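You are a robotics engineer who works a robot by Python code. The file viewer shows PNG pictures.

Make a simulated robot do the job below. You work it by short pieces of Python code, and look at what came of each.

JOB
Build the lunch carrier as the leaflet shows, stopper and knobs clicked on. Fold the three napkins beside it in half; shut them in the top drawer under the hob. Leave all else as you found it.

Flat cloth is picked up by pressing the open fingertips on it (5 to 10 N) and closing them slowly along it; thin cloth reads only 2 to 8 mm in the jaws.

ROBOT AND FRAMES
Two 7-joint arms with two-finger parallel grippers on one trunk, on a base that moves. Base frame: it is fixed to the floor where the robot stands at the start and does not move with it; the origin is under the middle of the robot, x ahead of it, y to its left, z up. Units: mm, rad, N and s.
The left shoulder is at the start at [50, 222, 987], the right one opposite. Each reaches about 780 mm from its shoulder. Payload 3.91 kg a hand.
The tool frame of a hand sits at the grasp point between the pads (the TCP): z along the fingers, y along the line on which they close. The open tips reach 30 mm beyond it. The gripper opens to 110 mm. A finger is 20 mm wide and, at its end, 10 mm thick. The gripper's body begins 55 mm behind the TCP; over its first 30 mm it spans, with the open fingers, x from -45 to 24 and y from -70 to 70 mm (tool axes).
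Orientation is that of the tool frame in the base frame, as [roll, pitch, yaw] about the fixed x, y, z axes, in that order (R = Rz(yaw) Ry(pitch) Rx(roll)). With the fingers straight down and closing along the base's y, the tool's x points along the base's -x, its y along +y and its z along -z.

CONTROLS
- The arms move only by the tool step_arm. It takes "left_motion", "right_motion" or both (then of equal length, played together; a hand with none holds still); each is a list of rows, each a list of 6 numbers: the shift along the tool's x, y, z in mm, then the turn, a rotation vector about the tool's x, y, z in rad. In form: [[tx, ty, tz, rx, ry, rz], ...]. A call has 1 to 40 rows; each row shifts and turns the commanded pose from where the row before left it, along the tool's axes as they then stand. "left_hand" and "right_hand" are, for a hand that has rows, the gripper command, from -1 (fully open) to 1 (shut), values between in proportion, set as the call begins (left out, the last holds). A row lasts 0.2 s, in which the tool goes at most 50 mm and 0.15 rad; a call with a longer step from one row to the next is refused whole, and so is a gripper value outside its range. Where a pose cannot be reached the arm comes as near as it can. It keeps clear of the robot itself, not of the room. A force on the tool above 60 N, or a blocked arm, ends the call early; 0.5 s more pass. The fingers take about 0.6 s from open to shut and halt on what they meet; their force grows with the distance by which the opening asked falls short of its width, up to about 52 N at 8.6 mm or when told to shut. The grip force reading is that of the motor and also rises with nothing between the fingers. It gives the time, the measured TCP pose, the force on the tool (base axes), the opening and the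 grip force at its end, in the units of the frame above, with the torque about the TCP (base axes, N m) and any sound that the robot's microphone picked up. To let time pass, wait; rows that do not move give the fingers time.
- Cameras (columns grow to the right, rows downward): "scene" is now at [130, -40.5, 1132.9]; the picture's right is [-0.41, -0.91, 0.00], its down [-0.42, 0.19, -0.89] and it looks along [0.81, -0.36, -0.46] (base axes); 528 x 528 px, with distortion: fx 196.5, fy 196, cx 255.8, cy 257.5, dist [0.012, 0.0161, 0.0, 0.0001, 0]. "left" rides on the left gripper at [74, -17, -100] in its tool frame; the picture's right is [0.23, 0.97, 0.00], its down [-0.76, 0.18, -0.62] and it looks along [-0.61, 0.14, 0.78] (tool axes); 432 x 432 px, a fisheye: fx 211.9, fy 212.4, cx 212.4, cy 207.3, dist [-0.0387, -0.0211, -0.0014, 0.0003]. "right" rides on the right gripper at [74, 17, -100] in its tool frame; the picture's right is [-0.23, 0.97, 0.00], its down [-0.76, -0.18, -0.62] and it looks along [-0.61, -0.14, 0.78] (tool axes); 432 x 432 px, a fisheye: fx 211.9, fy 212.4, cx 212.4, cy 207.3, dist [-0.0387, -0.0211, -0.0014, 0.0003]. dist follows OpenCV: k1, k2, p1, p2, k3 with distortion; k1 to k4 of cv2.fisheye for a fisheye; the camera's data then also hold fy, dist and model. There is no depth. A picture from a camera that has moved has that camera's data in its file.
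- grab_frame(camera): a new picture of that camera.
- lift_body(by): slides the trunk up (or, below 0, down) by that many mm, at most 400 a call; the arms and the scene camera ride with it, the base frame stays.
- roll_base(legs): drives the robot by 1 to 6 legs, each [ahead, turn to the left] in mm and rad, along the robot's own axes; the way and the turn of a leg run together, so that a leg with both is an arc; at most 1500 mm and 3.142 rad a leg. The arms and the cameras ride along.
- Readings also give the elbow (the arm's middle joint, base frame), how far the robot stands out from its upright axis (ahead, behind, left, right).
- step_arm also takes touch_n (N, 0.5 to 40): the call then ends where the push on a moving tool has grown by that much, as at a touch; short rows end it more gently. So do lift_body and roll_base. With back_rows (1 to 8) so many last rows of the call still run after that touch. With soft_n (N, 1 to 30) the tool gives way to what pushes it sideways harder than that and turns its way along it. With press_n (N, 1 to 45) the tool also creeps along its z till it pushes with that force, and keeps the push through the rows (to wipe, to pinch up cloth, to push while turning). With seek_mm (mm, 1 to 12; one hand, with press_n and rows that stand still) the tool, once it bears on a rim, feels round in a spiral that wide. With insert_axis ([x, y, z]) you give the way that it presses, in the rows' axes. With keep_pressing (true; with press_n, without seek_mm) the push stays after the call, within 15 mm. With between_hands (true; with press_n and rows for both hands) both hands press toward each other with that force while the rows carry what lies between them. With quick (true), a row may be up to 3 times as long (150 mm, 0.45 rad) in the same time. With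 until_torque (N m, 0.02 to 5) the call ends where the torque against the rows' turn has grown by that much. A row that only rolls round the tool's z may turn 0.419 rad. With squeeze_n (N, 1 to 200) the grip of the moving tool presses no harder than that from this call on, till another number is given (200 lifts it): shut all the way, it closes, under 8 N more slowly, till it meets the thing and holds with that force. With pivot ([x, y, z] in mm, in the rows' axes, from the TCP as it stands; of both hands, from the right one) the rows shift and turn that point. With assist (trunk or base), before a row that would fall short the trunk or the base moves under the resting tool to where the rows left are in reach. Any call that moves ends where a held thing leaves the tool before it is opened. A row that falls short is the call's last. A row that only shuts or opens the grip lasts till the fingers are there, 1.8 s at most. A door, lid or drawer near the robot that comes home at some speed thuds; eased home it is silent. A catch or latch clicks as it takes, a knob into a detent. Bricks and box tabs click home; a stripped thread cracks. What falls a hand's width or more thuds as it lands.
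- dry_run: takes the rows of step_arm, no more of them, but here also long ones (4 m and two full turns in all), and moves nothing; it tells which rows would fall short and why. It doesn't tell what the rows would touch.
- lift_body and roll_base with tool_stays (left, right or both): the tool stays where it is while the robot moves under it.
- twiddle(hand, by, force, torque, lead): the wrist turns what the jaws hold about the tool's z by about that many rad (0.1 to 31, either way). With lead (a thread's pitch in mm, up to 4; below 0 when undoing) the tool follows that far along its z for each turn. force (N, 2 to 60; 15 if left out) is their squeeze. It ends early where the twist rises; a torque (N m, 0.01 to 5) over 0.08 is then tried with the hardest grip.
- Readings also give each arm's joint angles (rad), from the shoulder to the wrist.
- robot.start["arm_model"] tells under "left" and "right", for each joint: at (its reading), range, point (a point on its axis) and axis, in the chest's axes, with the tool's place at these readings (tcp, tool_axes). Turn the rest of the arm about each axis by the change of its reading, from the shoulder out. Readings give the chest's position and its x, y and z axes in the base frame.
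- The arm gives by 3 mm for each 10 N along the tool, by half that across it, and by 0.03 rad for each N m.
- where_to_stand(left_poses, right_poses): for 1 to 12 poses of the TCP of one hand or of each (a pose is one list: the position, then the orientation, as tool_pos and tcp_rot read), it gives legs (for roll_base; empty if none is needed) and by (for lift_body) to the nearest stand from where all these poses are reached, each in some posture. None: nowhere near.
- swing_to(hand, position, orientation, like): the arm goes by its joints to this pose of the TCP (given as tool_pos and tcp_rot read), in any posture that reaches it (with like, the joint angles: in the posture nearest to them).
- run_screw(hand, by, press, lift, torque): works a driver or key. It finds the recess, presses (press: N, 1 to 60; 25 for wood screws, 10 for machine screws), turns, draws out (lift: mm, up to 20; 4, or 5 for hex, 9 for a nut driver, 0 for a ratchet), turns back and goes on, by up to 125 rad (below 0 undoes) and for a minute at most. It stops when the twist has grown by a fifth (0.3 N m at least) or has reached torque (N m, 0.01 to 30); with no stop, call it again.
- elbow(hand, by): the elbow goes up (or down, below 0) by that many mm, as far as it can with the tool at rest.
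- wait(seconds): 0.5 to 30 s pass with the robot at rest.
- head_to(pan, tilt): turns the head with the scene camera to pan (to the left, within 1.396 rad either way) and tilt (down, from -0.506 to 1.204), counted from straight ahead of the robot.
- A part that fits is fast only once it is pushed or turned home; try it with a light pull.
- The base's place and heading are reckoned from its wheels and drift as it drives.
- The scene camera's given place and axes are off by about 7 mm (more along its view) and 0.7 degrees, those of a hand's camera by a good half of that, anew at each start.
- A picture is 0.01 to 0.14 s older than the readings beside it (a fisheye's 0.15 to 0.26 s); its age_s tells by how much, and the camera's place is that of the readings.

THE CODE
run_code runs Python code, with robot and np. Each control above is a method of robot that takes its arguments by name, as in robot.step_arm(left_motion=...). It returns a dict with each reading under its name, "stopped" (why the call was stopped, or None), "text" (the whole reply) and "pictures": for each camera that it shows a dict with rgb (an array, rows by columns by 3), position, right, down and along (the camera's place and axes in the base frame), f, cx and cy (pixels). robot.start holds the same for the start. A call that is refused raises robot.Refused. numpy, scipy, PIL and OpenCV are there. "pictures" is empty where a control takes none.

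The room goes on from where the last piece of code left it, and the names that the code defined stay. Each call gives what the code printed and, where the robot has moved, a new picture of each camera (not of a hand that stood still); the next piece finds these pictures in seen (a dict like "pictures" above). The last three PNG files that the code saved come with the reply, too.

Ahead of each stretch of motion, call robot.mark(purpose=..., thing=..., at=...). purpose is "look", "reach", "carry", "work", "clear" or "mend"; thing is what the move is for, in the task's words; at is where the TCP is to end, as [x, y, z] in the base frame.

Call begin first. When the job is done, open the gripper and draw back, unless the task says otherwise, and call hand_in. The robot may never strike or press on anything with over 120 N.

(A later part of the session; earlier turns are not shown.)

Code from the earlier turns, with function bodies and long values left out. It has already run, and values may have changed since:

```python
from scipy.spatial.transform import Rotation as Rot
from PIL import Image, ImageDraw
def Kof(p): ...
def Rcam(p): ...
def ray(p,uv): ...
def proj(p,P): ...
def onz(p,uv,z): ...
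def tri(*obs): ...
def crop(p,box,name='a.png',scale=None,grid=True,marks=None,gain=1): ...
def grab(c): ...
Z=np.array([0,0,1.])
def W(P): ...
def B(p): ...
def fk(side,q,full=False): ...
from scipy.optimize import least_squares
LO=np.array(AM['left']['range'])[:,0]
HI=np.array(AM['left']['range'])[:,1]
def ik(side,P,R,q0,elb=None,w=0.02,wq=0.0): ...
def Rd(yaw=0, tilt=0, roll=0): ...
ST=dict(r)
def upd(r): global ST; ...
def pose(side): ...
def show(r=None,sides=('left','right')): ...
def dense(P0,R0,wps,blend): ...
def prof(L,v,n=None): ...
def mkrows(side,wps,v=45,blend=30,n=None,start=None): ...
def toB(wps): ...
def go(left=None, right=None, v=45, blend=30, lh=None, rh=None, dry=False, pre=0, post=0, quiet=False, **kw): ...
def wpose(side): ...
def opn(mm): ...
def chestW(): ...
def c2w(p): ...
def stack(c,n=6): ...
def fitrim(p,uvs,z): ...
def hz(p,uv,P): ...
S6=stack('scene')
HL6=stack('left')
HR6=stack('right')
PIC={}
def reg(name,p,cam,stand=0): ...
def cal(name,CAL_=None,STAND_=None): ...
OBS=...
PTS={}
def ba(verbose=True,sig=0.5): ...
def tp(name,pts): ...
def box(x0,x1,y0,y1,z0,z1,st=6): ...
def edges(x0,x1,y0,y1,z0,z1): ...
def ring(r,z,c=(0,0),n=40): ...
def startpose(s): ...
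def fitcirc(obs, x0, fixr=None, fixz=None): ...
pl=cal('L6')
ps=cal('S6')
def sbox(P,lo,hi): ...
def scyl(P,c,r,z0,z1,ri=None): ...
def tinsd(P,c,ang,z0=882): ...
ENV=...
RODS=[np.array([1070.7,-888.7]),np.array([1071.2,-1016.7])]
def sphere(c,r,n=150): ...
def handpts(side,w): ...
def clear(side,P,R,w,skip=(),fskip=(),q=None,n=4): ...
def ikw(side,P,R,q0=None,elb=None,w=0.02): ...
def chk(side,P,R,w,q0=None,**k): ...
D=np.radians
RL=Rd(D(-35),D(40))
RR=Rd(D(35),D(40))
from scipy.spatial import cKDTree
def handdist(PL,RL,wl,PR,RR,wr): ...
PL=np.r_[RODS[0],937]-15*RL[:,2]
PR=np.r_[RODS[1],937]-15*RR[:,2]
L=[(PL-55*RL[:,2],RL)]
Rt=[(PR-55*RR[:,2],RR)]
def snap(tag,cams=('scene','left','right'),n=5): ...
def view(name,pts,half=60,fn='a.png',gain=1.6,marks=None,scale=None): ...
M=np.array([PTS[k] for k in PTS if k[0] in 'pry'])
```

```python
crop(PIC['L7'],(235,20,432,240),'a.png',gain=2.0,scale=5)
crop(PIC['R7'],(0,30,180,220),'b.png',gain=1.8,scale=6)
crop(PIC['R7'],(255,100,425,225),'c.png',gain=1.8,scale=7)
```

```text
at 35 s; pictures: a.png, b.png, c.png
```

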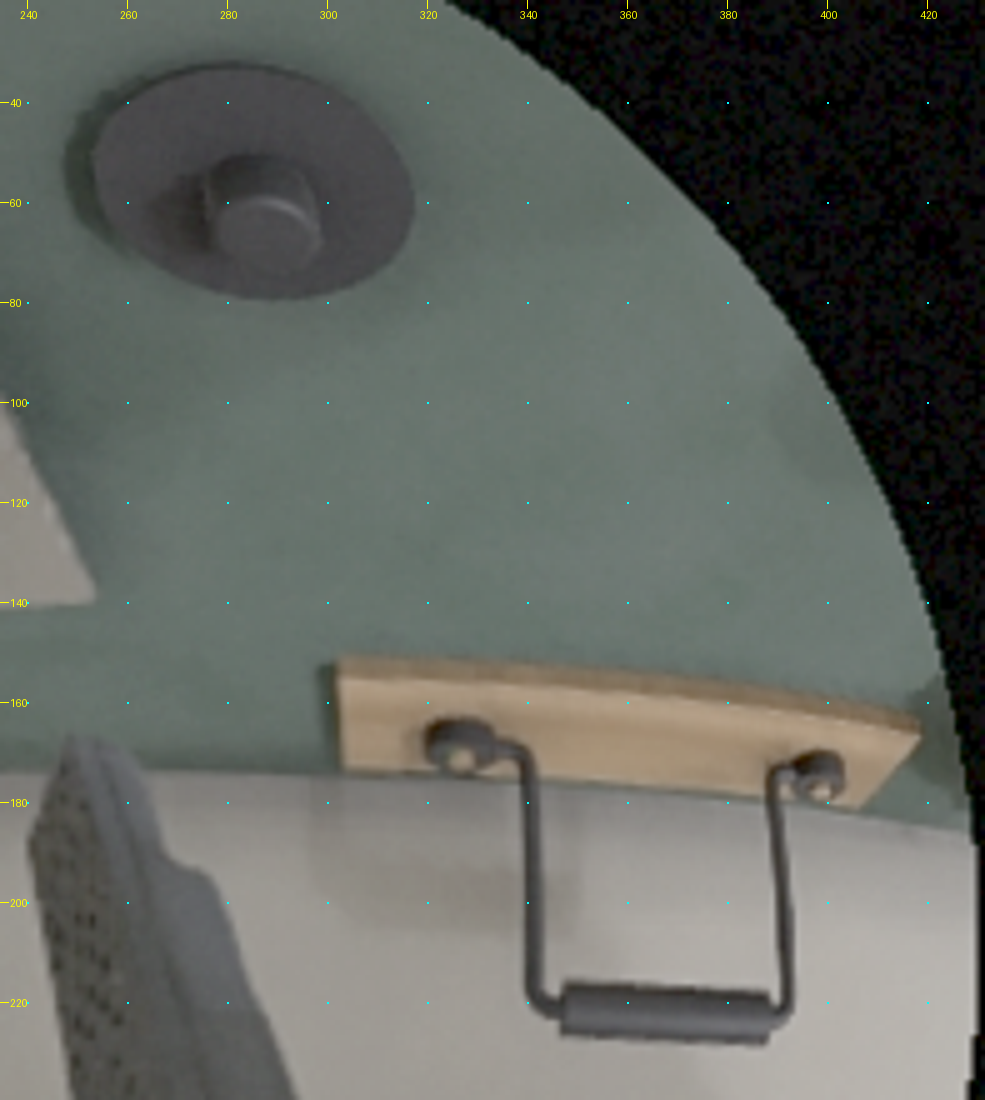

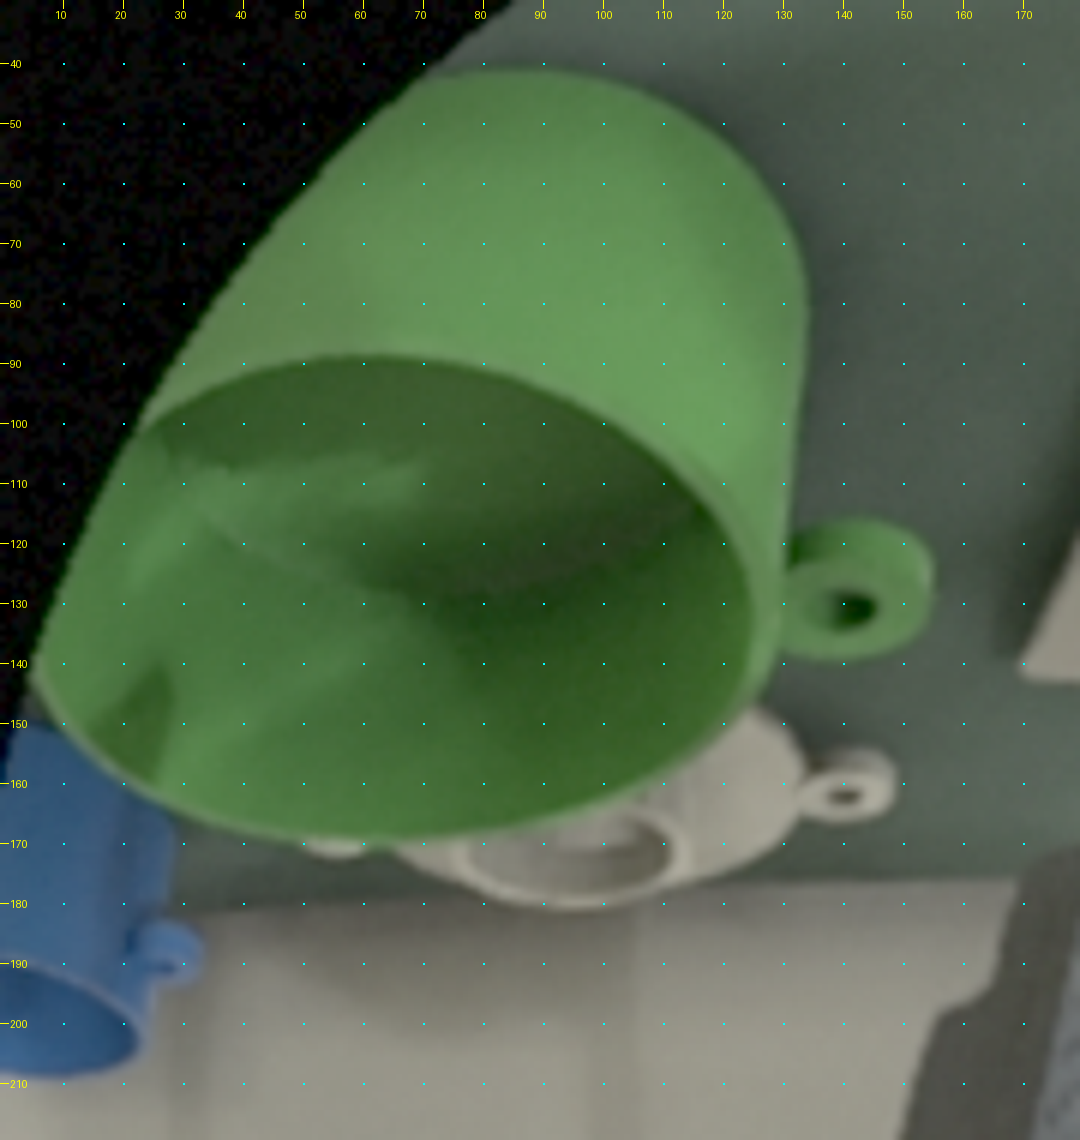

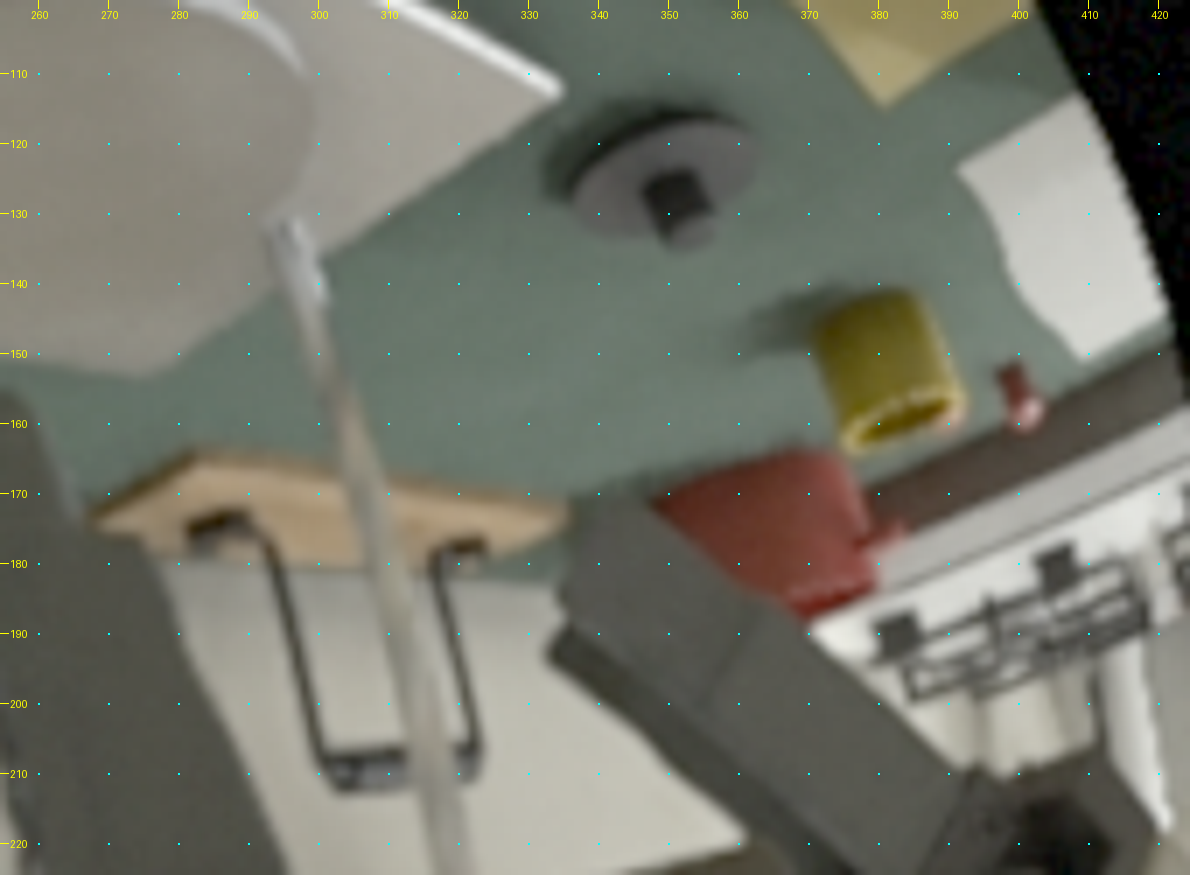

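```python
OBS['L7']=dict(pFL=(210.3,62.8),pFR=(91.3,110),pBL=(253.8,139.7),pBR=(148.5,150.3),rLb=(220.3,111),rRb=(129.7,130.5),stop=(287.7,66.7),bFL=(418.3,166.3),hL=(398.5,177),hR=(326.5,170.5))
OBS['R7']=dict(pFR=(213,64),pFL=(334.7,112.5),pBR=(169.3,142),pBL=(275.7,153.3),rRb=(205,112.5),rLb=(295.5,132.5),stop=(352.7,132.7),yBL=(380.7,115),wBR=(391.3,123.7),wBL=(409,151.3),cup=(383.5,160),gL=(140.5,130.5),lidL=(139.7,162))
for k in('S6','R6','L6','S4','L4'): OBS[k].pop('stop',None)
OBS['R6'].pop('gR');OBS['S4'].pop('gL');OBS['S4'].pop('gR');OBS['R4'].pop('gL');OBS['R4'].pop('gR')
ba()
RODS[0]=(PTS['rLb'][:2]+PTS['rLt'][:2])/2;RODS[1]=(PTS['rRb'][:2]+PTS['rRt'][:2])/2
print(RODS)
PL=np.r_[RODS[0],937]-12*RL[:,2];PR=np.r_[RODS[1],937]-12*RR[:,2]
r=go(left=[(PL,RL)],right=[(PR,RR)],v=25,quiet=True)
r=upd(robot.step_arm(left_motion=[[0]*6]*4,right_motion=[[0]*6]*4,left_hand=-0+1,right_hand=1,squeeze_n=25));show(r)
snap('8')
```

```text
rms 0.27 []
scene [-6.9 -0.4 -3.1 -2.9  5.6  8.2] +- [2.5 2.5 1.7 3.4 3.8 2.7]
left [ -0.7  -0.2   1.9 -14.6   4.2  -3.2] +- [1.  1.7 0.9 2.9 3.1 1.8]
right [-2.  -0.7  1.4 -4.4 -7.1  1.8] +- [1.2 1.6 1.4 2.7 3.2 2. ]
{0: array([0., 0., 0.]), 1: array([-1.471, -0.653,  0.001])}
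bFL [1181.9 -616.5  885.2]; cup [1024.8 -652.5  912.5]; gL [ 1069.6 -1082.6   919.8]; hL [1210.6 -652.7  894. ]; hR [1212.  -780.7  893.1]; k1 [1024.7 -564.   897. ]; k2 [ 995.2 -515.8  897.8]; kBL [  959.  -1075.1   880.2]; kBR [  962.5 -1324.5   880.1]; lidL [ 1197.9 -1067.7   884.9]; lidR [ 1198.9 -1196.2   889.4]; pBL [1137.6 -873.3  887.3]; pBR [ 1137.1 -1039.6   887.6]; pFL [1015.1 -873.7  886.8]; pFR [ 1015.1 -1038.2   885.9]; rLb [1075.3 -890.6  888.3]; rLt [1073.2 -890.3 1129. ]; rRb [ 1074.4 -1020.1   889.2]; rRt [ 1071.5 -1016.7  1130.8]; stop [1022.2 -815.9  896.8]; wBL [ 960.6 -474.5  880.2]; wBR [ 960.8 -725.4  879.9]; yBL [ 967.3 -782.7  880.3]; yBR [  954.1 -1033.4   880.1]; [array([1074.226, -890.409]), array([ 1072.975, -1018.434])]
t 39.2 stopped: None | base [132.9, -949.7, -0.454] chest [132.4, -950.7, 1223.1] out [600.0, 290.0, 310.0, 480.0]
  left W [1068.4 -885.9  946.2] z [ 0.525 -0.368 -0.767] y [0.575 0.818 0.   ] F [-0.1  1.6  0.8] T [-0.01 -0.1  -0.09] w 7.8 g 24.2 elb [ 797. -589. 1040.] q [0.873, 0.119, -0.974, 1.363, 0.518, -1.148, 0.384]
  right W [ 1067.5 -1025.2   946.5] z [ 0.529  0.365 -0.766] y [-0.567  0.824  0.   ] F [ 6.2 -8.6  0. ] T [0.17 0.31 0.32] w 7.8 g 26.9 elb [  713. -1230.  1067.] q [0.798, 0.703, -0.846, 1.546, 1.038, -0.997, -0.059]
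  >> left joints allow a turn about the tool's z of: [4.538, -2.618]
  >> right joints allow a turn about the tool's z of: [4.014, -3.142]
at 39 s; pictures: scene, right, left
```

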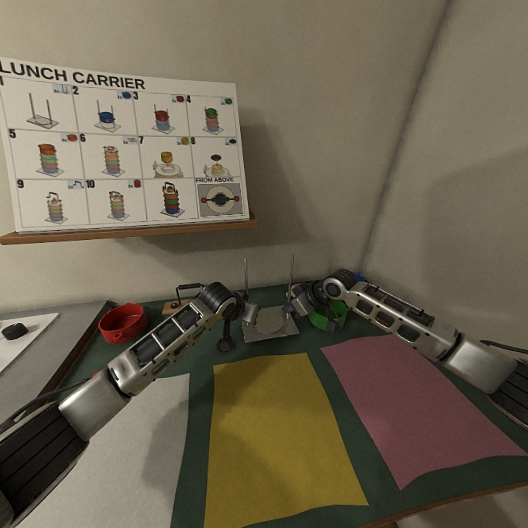

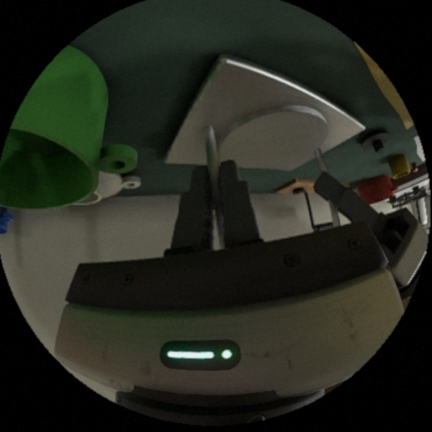

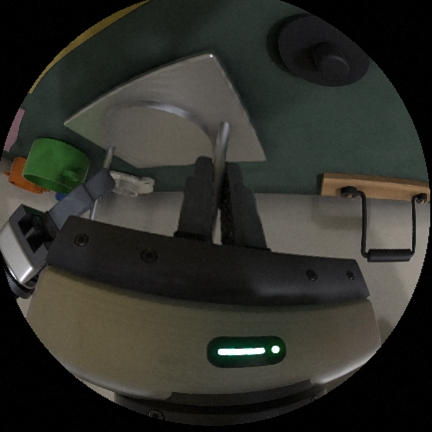

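```python
dl=np.array([-38,-27,0.5])
robot.mark(purpose='carry',thing='lunch carrier frame, out from under the shelf',at=[float(x) for x in B(PR+dl)])
r=go(left=[(wpose('left')[0]+dl,None)],right=[(wpose('right')[0]+dl,None)],v=5,touch_n=14)
```

```text
t 41.8 stopped: None | base [132.9, -949.7, -0.454] chest [132.8, -950.3, 1223.0] out [570.0, 290.0, 300.0, 510.0]
  left W [1031.8 -909.5  945.3] z [ 0.524 -0.363 -0.771] y [ 0.569  0.822 -0.   ] F [ 2.1  7.5 -2.1] T [ 0.02 -0.07 -0.04] w 7.8 g 23.7 elb [ 788. -599. 1029.] q [0.826, 0.086, -1.011, 1.466, 0.428, -1.225, 0.489]
  right W [ 1029.2 -1050.6   945.7] z [ 0.529  0.367 -0.765] y [-0.569  0.822  0.   ] F [ 2.9 -5.6  0.1] T [0.09 0.17 0.37] w 7.8 g 25.6 elb [  677. -1262.  1073.] q [0.698, 0.848, -0.808, 1.705, 1.075, -0.967, -0.042]
  >> left joints allow a turn about the tool's z of: [4.887, -1.92]
  >> right joints allow a turn about the tool's z of: [4.014, -3.142]
at 42 s; pictures: scene, right, left
```

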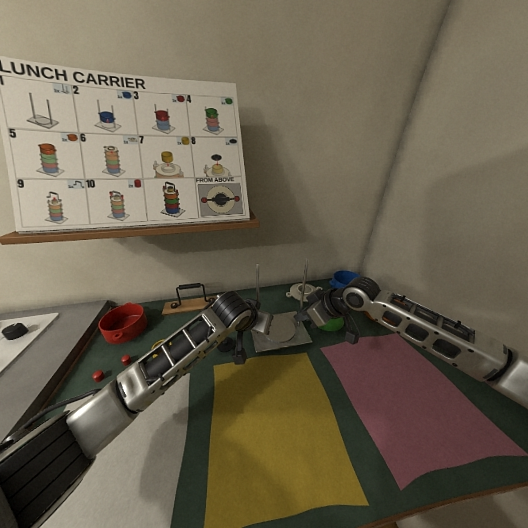

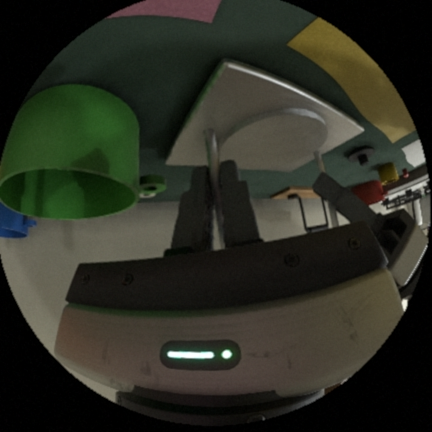

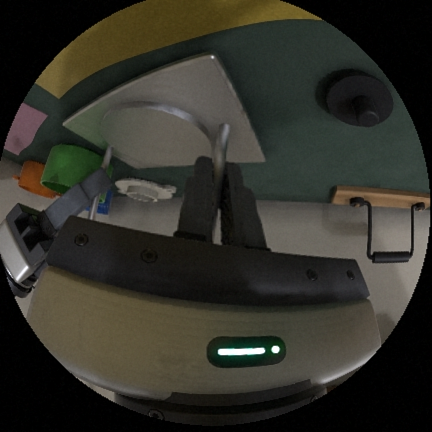

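```python
snap('9')
RODS[0]=np.array([1037.5,-914.]);RODS[1]=np.array([1035,-1043.])
def pinch(C,zrim,psi,tau,s,flip=False,d=24,Rm=53):
    rh=np.array([np.cos(psi),np.sin(psi),0]);th=s*np.array([-np.sin(psi),np.cos(psi),0])
    z=-(np.cos(tau)*Z+np.sin(tau)*th);x=np.cos(tau)*th-np.sin(tau)*Z
    if flip:x=-x
    a=d*np.tan(tau)+10/np.cos(tau);b=-10*np.cos(tau);mid=(a+b)/2;sag=((a-b)/2)**2/(2*Rm)
    P=np.r_[C[:2],zrim-d]+(Rm-sag/2)*rh-mid*th-30*z
    return P,np.array([x,np.cross(z,x),z]).T
def wrap(a): return (a+np.pi)%(2*np.pi)-np.pi
def fr():
    c=(RODS[0]+RODS[1])/2;d=RODS[0]-RODS[1];return c,np.arctan2(d[1],d[0])
Q0={s:np.array(ST[s+'_joint angles']) for s in('left','right')}
def search(side,name,C,ear,zseat,taus=(0,20,30,40),als=(45,60,75,90,105,120,135)):
    c,fa=fr();res=[]
    for k in(0,1):
      for al in als:   # angle from the left ear, CCW (90 = toward the robot on the frame)
        for tau in taus:
          for s in(1,-1):
            P,R=pinch(C,932,ear+k*np.pi+D(al),D(tau),s)
            if np.linalg.norm(P-190*R[:,2]-c2w([50,222 if side=='left' else -222,0]))>575: continue
            c1=clear(side,P,R,24,fskip=(name,))[0]
            if c1[0]<3: continue
            P2,R2=pinch(c,zseat+50,fa+D(al),D(tau),s);P3=P2+Z*(1152-zseat-50)
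            c2=clear(side,P2,R2,24,skip=(name,))[0];c3=clear(side,P3,R2,8,skip=(name,))[0]
            if min(c2[0],c3[0])<5: continue
            i1=ikw(side,P,R,Q0[side]);i3=ikw(side,P3,R2,i1[0]);i2=ikw(side,P2,R2,i3[0])
            if max(i1[1],i2[1],i3[1])>1 or max(i1[2],i2[2],i3[2])>.01: continue
            print(k,al,tau,s,'turn',round(np.degrees(wrap(fa-ear-k*np.pi))),c1,c2,c3,i1[0].round(1),i3[0].round(1))
search('right','blue',np.array([1186,-1303]),1.45,892)
```

```text
at 42 s; pictures: none, as the robot has not moved
```

```python
def lst(side,name,C,ear,zseat,taus,als,ks=(0,1),mx=640):
    c,fa=fr()
    for k in ks:
      for al in als:
        for tau in taus:
          for s in((1,-1) if tau else (1,-1)):
            P,R=pinch(C,932,ear+k*np.pi+D(al),D(tau),s)
            dist=np.linalg.norm(P-190*R[:,2]-c2w([50,222 if side=='left' else -222,0]))
            if dist>mx: continue
            c1=clear(side,P,R,24,fskip=(name,))[0]
            P2,R2=pinch(c,zseat+50,fa+D(al),D(tau),s);P3=P2+Z*(1152-zseat-50)
            c2=clear(side,P2,R2,24,skip=(name,))[0];c3=clear(side,P3,R2,8,skip=(name,))[0]
            print(k,al,tau,s,'turn',round(np.degrees(wrap(fa-ear-k*np.pi))),round(dist),c1,c2,c3)
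lst('right','blue',np.array([1186,-1303]),1.45,892,(30,40,50),(30,45,120,135,150),mx=620)
```

```text
0 30 30 1 turn 6 600 (21.0, 'fing', 'table') (14.1, 'fing', 'rodL') (13.2, 'fing', 'rodL')
0 30 40 1 turn 6 589 (6.5, 'cam', 'orange') (10.8, 'fing', 'rodL') (10.9, 'fing', 'rodL')
0 30 50 1 turn 6 584 (-19.2, 'cam', 'orange') (6.3, 'fing', 'rodL') (8.1, 'fing', 'rodL')
0 45 30 1 turn 6 615 (21.0, 'fing', 'table') (24.2, 'body', 'rodR') (26.1, 'fing', 'rodL')
0 45 40 1 turn 6 610 (6.5, 'cam', 'orange') (23.0, 'fing', 'rodL') (23.1, 'fing', 'rodL')
0 45 50 1 turn 6 611 (-19.2, 'cam', 'orange') (18.7, 'fing', 'rodL') (18.9, 'fing', 'rodL')
0 120 30 -1 turn 6 600 (0.5, 'fing', 'orange') (10.9, 'body', 'rodL') (16.3, 'body', 'shelf')
0 120 40 -1 turn 6 588 (0.8, 'fing', 'orange') (10.3, 'body', 'rodL') (15.7, 'body', 'shelf')
0 120 50 -1 turn 6 584 (-18.1, 'cam', 'green') (9.2, 'body', 'rodL') (14.7, 'body', 'shelf')
0 135 30 -1 turn 6 594 (0.7, 'fing', 'orange') (24.2, 'body', 'rodL') (25.6, 'body', 'leaflet')
0 135 40 -1 turn 6 577 (-0.2, 'fing', 'orange') (23.0, 'fing', 'rodR') (23.1, 'fing', 'rodR')
0 135 50 -1 turn 6 568 (-12.5, 'cam', 'green') (18.7, 'fing', 'rodR') (18.9, 'fing', 'rodR')
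0 150 30 -1 turn 6 597 (16.1, 'fing', 'orange') (14.1, 'fing', 'rodR') (13.2, 'fing', 'rodR')
0 150 40 -1 turn 6 576 (13.3, 'fing', 'orange') (10.8, 'fing', 'rodR') (10.9, 'fing', 'rodR')
0 150 50 -1 turn 6 564 (-4.3, 'cam', 'green') (6.3, 'fing', 'rodR') (8.1, 'fing', 'rodR')
1 150 40 1 turn -174 607 (5.2, 'body', 'back') (-2.5, 'body', 'rodR') (22.3, 'fing', 'rodR')
1 150 50 1 turn -174 595 (-17.9, 'cam', 'green') (-2.5, 'cam', 'green') (21.0, 'fing', 'rodR')
at 42 s; pictures: none, as the robot has not moved
```

```python
c,fa=fr()
def earsuv(side,P,R,C,zr,ear):
    p=cal(side[0].upper()+'9');P9,R9=PIC[side[0].upper()+'9']['tool']
    E=np.array([np.r_[C+s*64*np.array([np.cos(ear),np.sin(ear)]),zr-12] for s in(1,-1)])
    X=np.vstack([E,ring(54.5,zr,C,90)]+[ring(11,zr-12,e[:2],16) for e in E])
    return proj(p,P9+((X-P)@R)@R9.T)
CB=np.array([1186,-1303.])
ch0=list(ST['chest position']);ST['chest position']=[ch0[0],ch0[1],ch0[2]-80]
ims=[]
for al,tau,flip in((140,40,True),(140,32,True),(140,40,False)):
    P,R=pinch(CB,932,1.45+D(al),D(tau),-1,flip)
    P2,R2=pinch(c,942,fa+D(al),D(tau),-1,flip)
    for q7 in ((-2.5,2.5) if flip else (0,)):
        print(al,tau,flip,q7);q0=Q0['right'].copy();q0[6]=q7
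        q=chk('right',P,R,16,q0,fskip=('blue',));q=chk('right',P2+210*Z,R2,8,q,skip=('blue',));q=chk('right',P2,R2,16,q,skip=('blue',))
    crop(PIC['R9'],(0,0,432,432),'t.png',scale=1,grid=False,marks=earsuv('right',P,R,CB,932,1.45));ims.append(np.array(Image.open('t.png')))
Image.fromarray(np.hstack(ims)).save('t.png')
ST['chest position']=ch0
```

```text
140 40 True -2.5
right [ 1144. -1333.   931.] ik 0.0 0.0 [ 1.23  0.64 -0.97  0.74  0.58 -1.14 -2.25] elb [  773. -1216.  1071.] [(4.3, 'fing', 'orange'), (12.2, 'body', 'orange'), (19.6, 'fing', 'table'), (21.9, 'body', 'blue')]
right [  998. -1013.  1151.] ik 0.0 0.0 [ 1.86  0.53 -1.42  1.74  1.16 -1.99 -1.45] elb [  791. -1187.  1222.] [(19.3, 'fing', 'rodR'), (28.3, 'body', 'leaflet'), (30.3, 'body', 'shelf'), (56.4, 'body', 'rodL')]
right [  998. -1013.   941.] ik 0.0 0.0 [ 1.49  0.57 -1.67  1.85  0.83 -1.73 -1.19] elb [  796. -1197.  1121.] [(19.0, 'fing', 'rodR'), (27.5, 'body', 'rodL'), (29.6, 'fing', 'table'), (30.7, 'cam', 'rodR')]
140 40 True 2.5
right [ 1144. -1333.   931.] ik 14.2 0.054 [ 1.55 -0.1   1.81  0.93 -1.57 -0.65  2.98] elb [  841. -1045.  1131.] [(4.3, 'fing', 'orange'), (12.2, 'body', 'orange'), (19.6, 'fing', 'table'), (21.9, 'body', 'blue')]
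right [  998. -1013.  1151.] ik 123.6 0.299 [ 2.62 -0.38  2.55  1.59 -2.31 -0.82  2.98] elb [ 700. -948. 1379.] [(19.3, 'fing', 'rodR'), (28.3, 'body', 'leaflet'), (30.3, 'body', 'shelf'), (56.4, 'body', 'rodL')]
right [  998. -1013.   941.] ik 140.4 0.269 [ 2.08 -0.38  2.55  1.5  -2.01 -0.5   2.95] elb [ 800. -952. 1265.] [(19.0, 'fing', 'rodR'), (20.9, 'fore', 'rodR'), (27.5, 'body', 'rodL'), (29.6, 'fing', 'table')]
140 32 True -2.5
right [ 1144. -1333.   933.] ik 0.0 0.0 [ 1.34  0.56 -1.    0.5   0.73 -1.17 -2.42] elb [  793. -1196.  1094.] [(5.4, 'fing', 'orange'), (20.7, 'fing', 'table'), (24.2, 'body', 'orange'), (29.7, 'body', 'blue')]
right [  997. -1013.  1153.] ik 0.0 0.0 [ 1.85  0.53 -1.37  1.65  1.27 -1.99 -1.49] elb [  791. -1187.  1221.] [(21.6, 'fing', 'rodR'), (27.8, 'body', 'leaflet'), (30.8, 'body', 'shelf'), (63.9, 'body', 'rodL')]
right [  997. -1013.   943.] ik 0.0 0.0 [ 1.49  0.6  -1.59  1.81  0.96 -1.69 -1.27] elb [  792. -1204.  1121.] [(12.5, 'cam', 'rodR'), (21.5, 'fing', 'rodR'), (28.0, 'body', 'rodL'), (30.7, 'fing', 'table')]
140 32 True 2.5
right [ 1144. -1333.   933.] ik 22.7 0.081 [ 1.56 -0.05  1.77  0.88 -1.57 -0.82  2.98] elb [  840. -1059.  1136.] [(5.4, 'fing', 'orange'), (20.7, 'fing', 'table'), (24.2, 'body', 'orange'), (29.7, 'body', 'blue')]
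right [  997. -1013.  1153.] ik 107.6 0.291 [ 2.63 -0.38  2.55  1.58 -2.31 -0.92  2.98] elb [ 699. -948. 1379.] [(21.6, 'fing', 'rodR'), (27.8, 'body', 'leaflet'), (30.8, 'body', 'shelf'), (63.9, 'body', 'rodL')]
right [  997. -1013.   943.] ik 121.8 0.249 [ 2.11 -0.38  2.55  1.51 -2.05 -0.62  2.98] elb [ 796. -952. 1272.] [(12.5, 'cam', 'rodR'), (21.5, 'fing', 'rodR'), (21.9, 'fore', 'rodR'), (28.0, 'body', 'rodL')]
140 40 False 0
right [ 1144. -1333.   931.] ik 0.0 0.0 [ 1.2   0.62 -0.87  0.74  0.51 -1.16  0.86] elb [  774. -1212.  1064.] [(4.3, 'fing', 'orange'), (16.3, 'cam', 'green'), (19.6, 'fing', 'table'), (25.7, 'body', 'orange')]
right [  998. -1013.  1151.] ik 0.0 0.0 [ 1.86  0.53 -1.42  1.74  1.16 -1.99  1.69] elb [  791. -1187.  1222.] [(19.3, 'fing', 'rodR'), (28.3, 'body', 'leaflet'), (30.3, 'body', 'shelf'), (59.5, 'body', 'rodL')]
right [  998. -1013.   941.] ik 0.0 0.0 [ 1.49  0.57 -1.67  1.85  0.83 -1.73  1.95] elb [  796. -1197.  1121.] [(19.0, 'fing', 'rodR'), (27.5, 'body', 'rodL'), (29.6, 'fing', 'table'), (45.9, 'body', 'rodR')]
at 42 s; pictures: t.png
```

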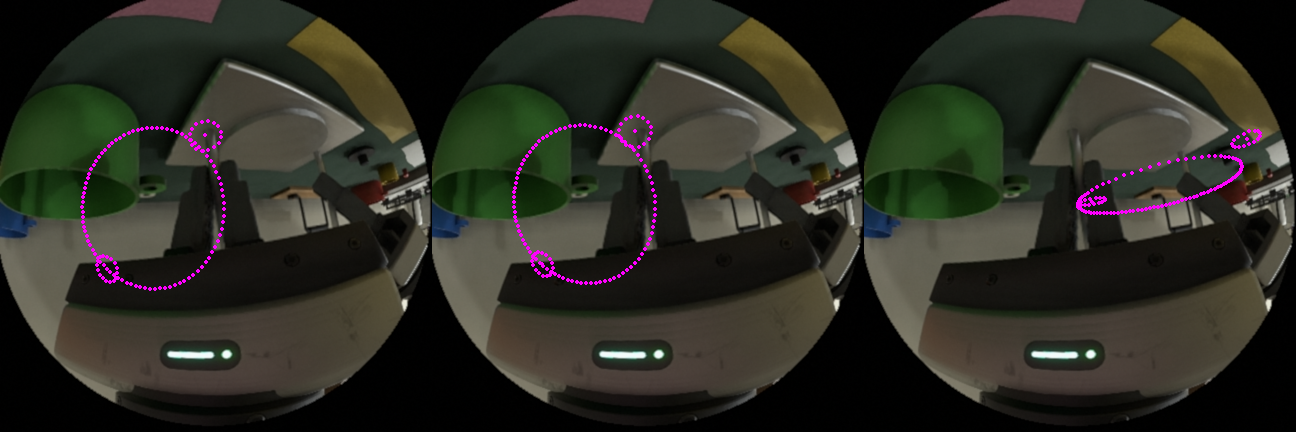

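```python
def Rz_(z,x):
    z=np.array(z,float);z/=np.linalg.norm(z);x=np.array(x,float);x-=z*(x@z);x/=np.linalg.norm(x);return np.array([x,np.cross(z,x),z]).T
def slerp(A,Bm,t): return A@Rot.from_rotvec(t*Rot.from_matrix(A.T@Bm).as_rotvec()).as_matrix()
def pathchk(side,wps,w,blend=30,step=25,start=None,q=None,extra=None,**k):
    P0,R0=start or wpose(side);pts,rs=dense(P0,R0,wps,blend);q=np.array(ST[side+'_joint angles']) if q is None else q
    best={};worst=0;qs=[]
    for i in list(range(0,len(pts),step))+[len(pts)-1]:
        R=Rot.from_quat(rs[i]).as_matrix();q,ep,er,e=ikw(side,pts[i],R,q);worst=max(worst,ep,er*300);qs.append(q)
        for d,a,b in clear(side,pts[i],R,w,q=q,**k):
            if d<best.get((a,b),(1e9,))[0]: best[(a,b)]=(d,round(i/len(pts),2))
        if extra is not None:
            X=pts[i]+extra@R.T
            for b,f in ENV.items():
                if b in k.get('skip',()): continue
                d=round(float(f(X).min()),1)
                if d<best.get(('load',b),(1e9,))[0]: best[('load',b)]=(d,round(i/len(pts),2))
    qs=np.array(qs)
    print(side,'len',len(pts),'ikerr',worst,'qend',q.round(2),'limit margin',np.minimum(qs-LO,HI-qs).min(0).round(2),'elb',e,'\n   ',sorted([(v,k_) for k_,v in best.items()])[:5])
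    return q
PB,RB=pinch(CB,932,1.45+D(143),D(40),-1,True)
Pl,Rl=wpose('left');Pr,Rr=wpose('right')
print(Rot.from_matrix(Rr.T@RB).as_rotvec())
Rm=Rz_(slerp(Rr,RB,.5)[:,2],[0,-1,0]);print(Rm,slerp(Rr,RB,.5))
Rt=[(Pr-60*Rr[:,2],Rr),(np.array([1000,-1150,1060]),slerp(Rr,RB,.35)),(PB+[-25,5,125],RB)]
pathchk('right',Rt,24,skip=())
ROBS=Rz_([0.45,-0.85,-0.35],[-1,-0.4,0.3]);POBS=np.array([985,-810,1135.])
L=[(Pl-60*Rl[:,2],Rl),(POBS,ROBS)]
pathchk('left',L,30)
go(left=L,right=Rt,dry=True)
print('left cam at',POBS+ROBS@[74,-17,-100])
p=cal('L9');P9,R9=PIC['L9']['tool'];print(proj(p,P9+((np.array([[1037.5,-914,1129],[1035,-1043,1129]])-POBS)@ROBS)@R9.T))
P2,R2=pinch(c,942,fa+D(143),D(40),-1,True)
print([handdist(POBS,ROBS,30,P2+Z*h,R2,8) for h in(0,70,140,230)])
```

```text
[-0.002  0.993 -1.883]
[[-0.009 -0.942  0.334]
 [-1.     0.    -0.026]
 [ 0.024 -0.334 -0.942]] [[-0.08  -0.939  0.334]
 [-0.997  0.076 -0.026]
 [-0.001 -0.335 -0.942]]
right len 765 ikerr 0 qend [ 1.34  0.83 -1.19  1.01  0.78 -1.22 -2.19] limit margin [1.63 1.23 1.37 0.65 1.59 0.44 0.81] elb [  745. -1257.  1181.] 
    [((6.1, 0.0), ('fing', 'rodR')), ((7.3, 0.0), ('body', 'rodR')), ((12.8, 0.0), ('fing', 'green')), ((34.3, 0.0), ('fing', 'table')), ((59.1, 1.0), ('body', 'side'))]
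left len 595 ikerr 0 qend [ 0.53  0.08 -0.19  2.02  0.92 -1.42  1.41] limit margin [1.69 0.48 1.56 0.49 1.94 0.57 1.59] elb [ 730. -586.  977.] 
    [((4.6, 0.0), ('body', 'rodL')), ((11.5, 0.0), ('fing', 'rodL')), ((21.4, 1.0), ('body', 'shelf')), ((22.7, 1.0), ('body', 'leaflet')), ((29.6, 1.0), ('elbow', 'table'))]
dry 19 every row is in reach
left cam at [ 885.843 -768.913 1200.152]
[[182.988 119.154]
 [186.077  55.767]]
[np.float64(77.5), np.float64(80.3), np.float64(68.5), np.float64(80.1)]
at 42 s; pictures: scene
```

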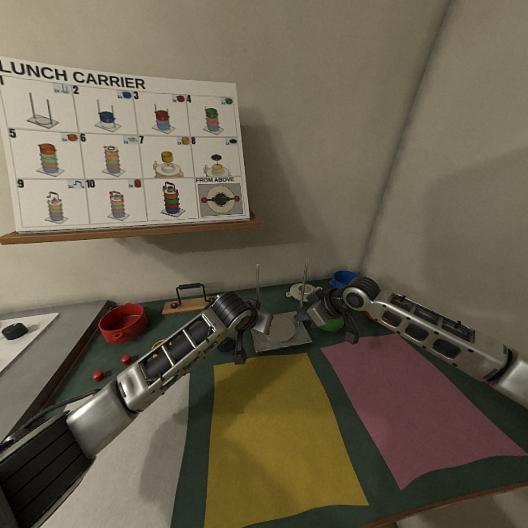

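```python
ROBS=Rz_([0.30,-0.80,-0.52],[-0.55,-0.5,0.6]);POBS=np.array([990,-830,1120.])
print('left cam at',POBS+ROBS@[74,-17,-100]);print(proj(p,P9+((np.array([[1037.5,-914,1129],[1035,-1043,1129]])-POBS)@ROBS)@R9.T))
print([handdist(POBS,ROBS,30,P2+Z*h,R2,8) for h in(0,70,140,230)])
L=[(Pl-60*Rl[:,2],Rl),(POBS,ROBS)]
pathchk('left',L,30)
go(right=Rt+[(PB,RB)],dry=True)
robot.mark(purpose='reach',thing='blue tin',at=[float(x) for x in B(PB)])
r=go(left=L,right=Rt,lh=opn(30),rh=opn(26),pre=2,v=42,squeeze_n=200)
snap('10')
Mk=np.vstack([ring(54.5,932,CB,60),ring(54.5,932,(1044,-1337),60),ring(54.5,932,(1058,-1146),60)])
crop(PIC['R10'],(0,0,432,300),'a.png',gain=1.8,scale=3,marks=proj(cal('R10'),Mk))
```

```text
left cam at [ 932.265 -795.554 1226.043]
[[160.081 106.193]
 [181.4    36.434]]
[np.float64(54.9), np.float64(58.9), np.float64(49.9), np.float64(83.2)]
left len 714 ikerr 0 qend [ 0.64 -0.09 -0.14  1.87  0.82 -1.72  1.81] limit margin [1.79 0.31 1.56 0.64 2.04 0.29 1.19] elb [ 753. -637.  997.] 
    [((4.6, 0.0), ('body', 'rodL')), ((11.5, 0.0), ('fing', 'rodL')), ((22.7, 1.0), ('body', 'shelf')), ((23.7, 1.0), ('body', 'leaflet')), ((33.8, 0.0), ('fing', 'table'))]
dry 22 every row is in reach
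t 47.3 stopped: None | base [132.9, -949.7, -0.454] chest [132.4, -950.3, 1223.1] out [680.0, 290.0, 290.0, 520.0]
  left W [ 987.  -832.3 1121. ] z [ 0.303 -0.803 -0.513] y [-0.772  0.109 -0.627] F [-0.2 -1.8 -0.2] T [-0.05 -0.19 -0.12] w 29.9 g 0.0 elb [ 749. -643.  996.] q [0.628, -0.113, -0.136, 1.883, 0.805, -1.721, 1.801]
  right W [ 1120.5 -1330.   1055.7] z [ 0.461 -0.446 -0.767] y [-0.693 -0.721  0.003] F [ 2.5  0.5 -1.1] T [-0.04  0.42 -0.11] w 25.5 g 0.0 elb [  745. -1256.  1178.] q [1.325, 0.82, -1.162, 1.014, 0.759, -1.229, -2.204]
  >> left joints allow a turn about the tool's z of: [5.236, -1.047]
  >> right joints allow a turn about the tool's z of: [6.109, -0.873]
at 47 s; pictures: scene, right, left, a.png
```

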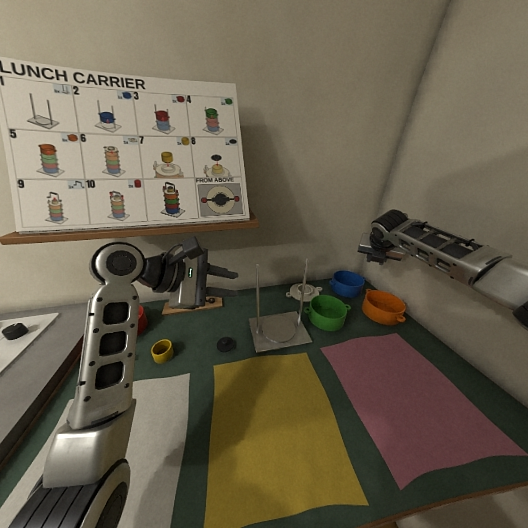

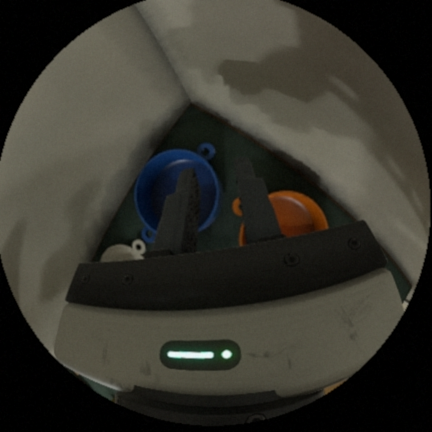

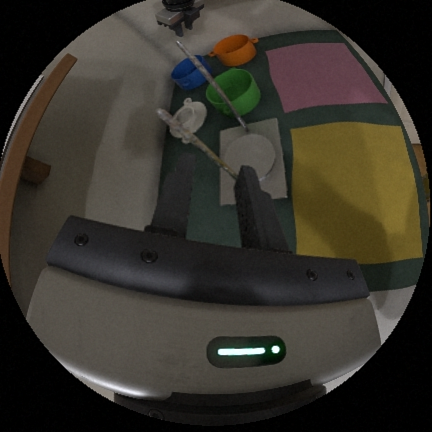

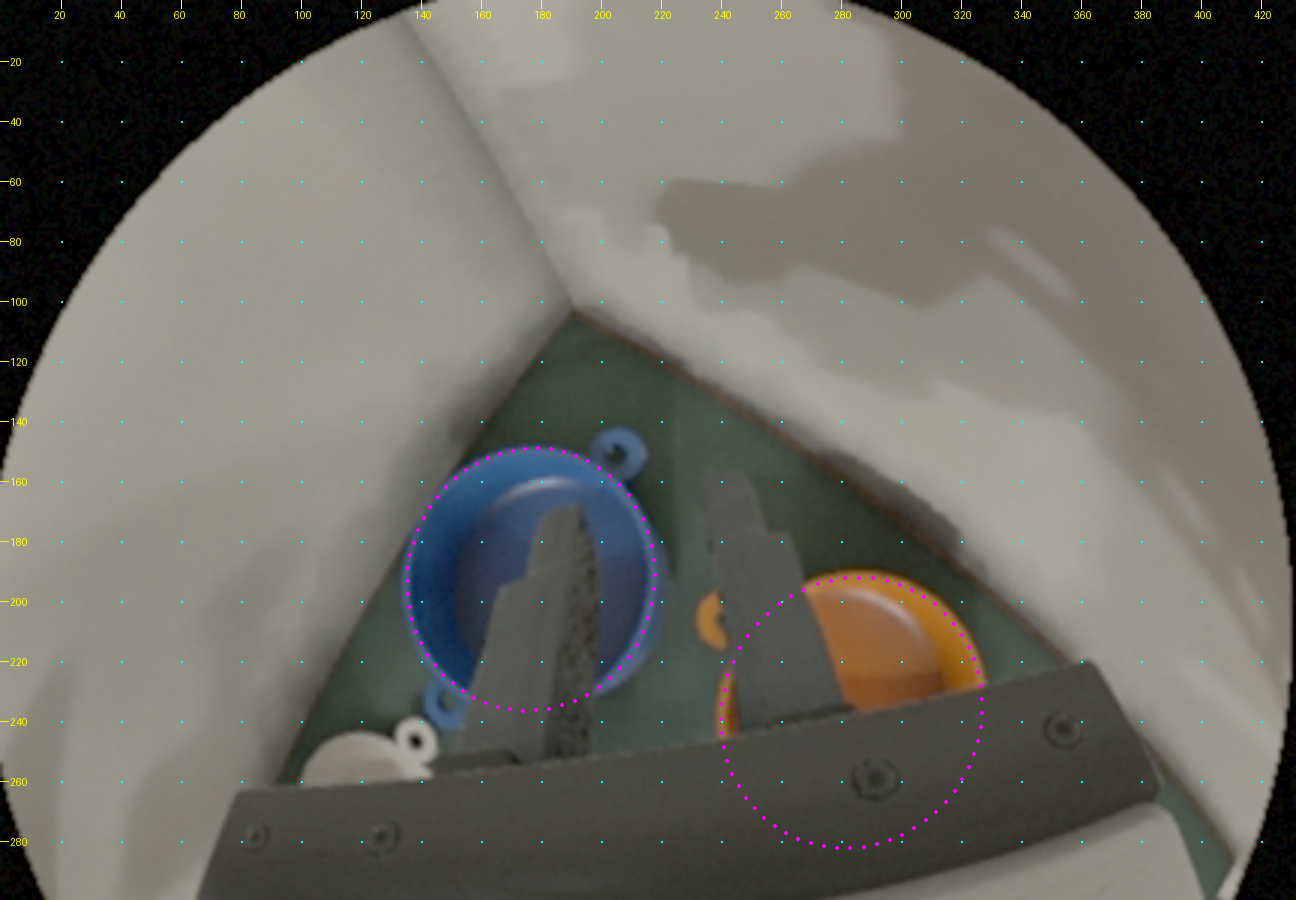

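```python
crop(PIC['R10'],(95,130,255,270),'a.png',gain=2.0,scale=8)
crop(PIC['L10'],(145,25,305,215),'b.png',gain=1.7,scale=7)
crop(PIC['S10'],(240,250,415,365),'c.png',gain=1.5,scale=8)
```

```text
at 47 s; pictures: a.png, b.png, c.png
```

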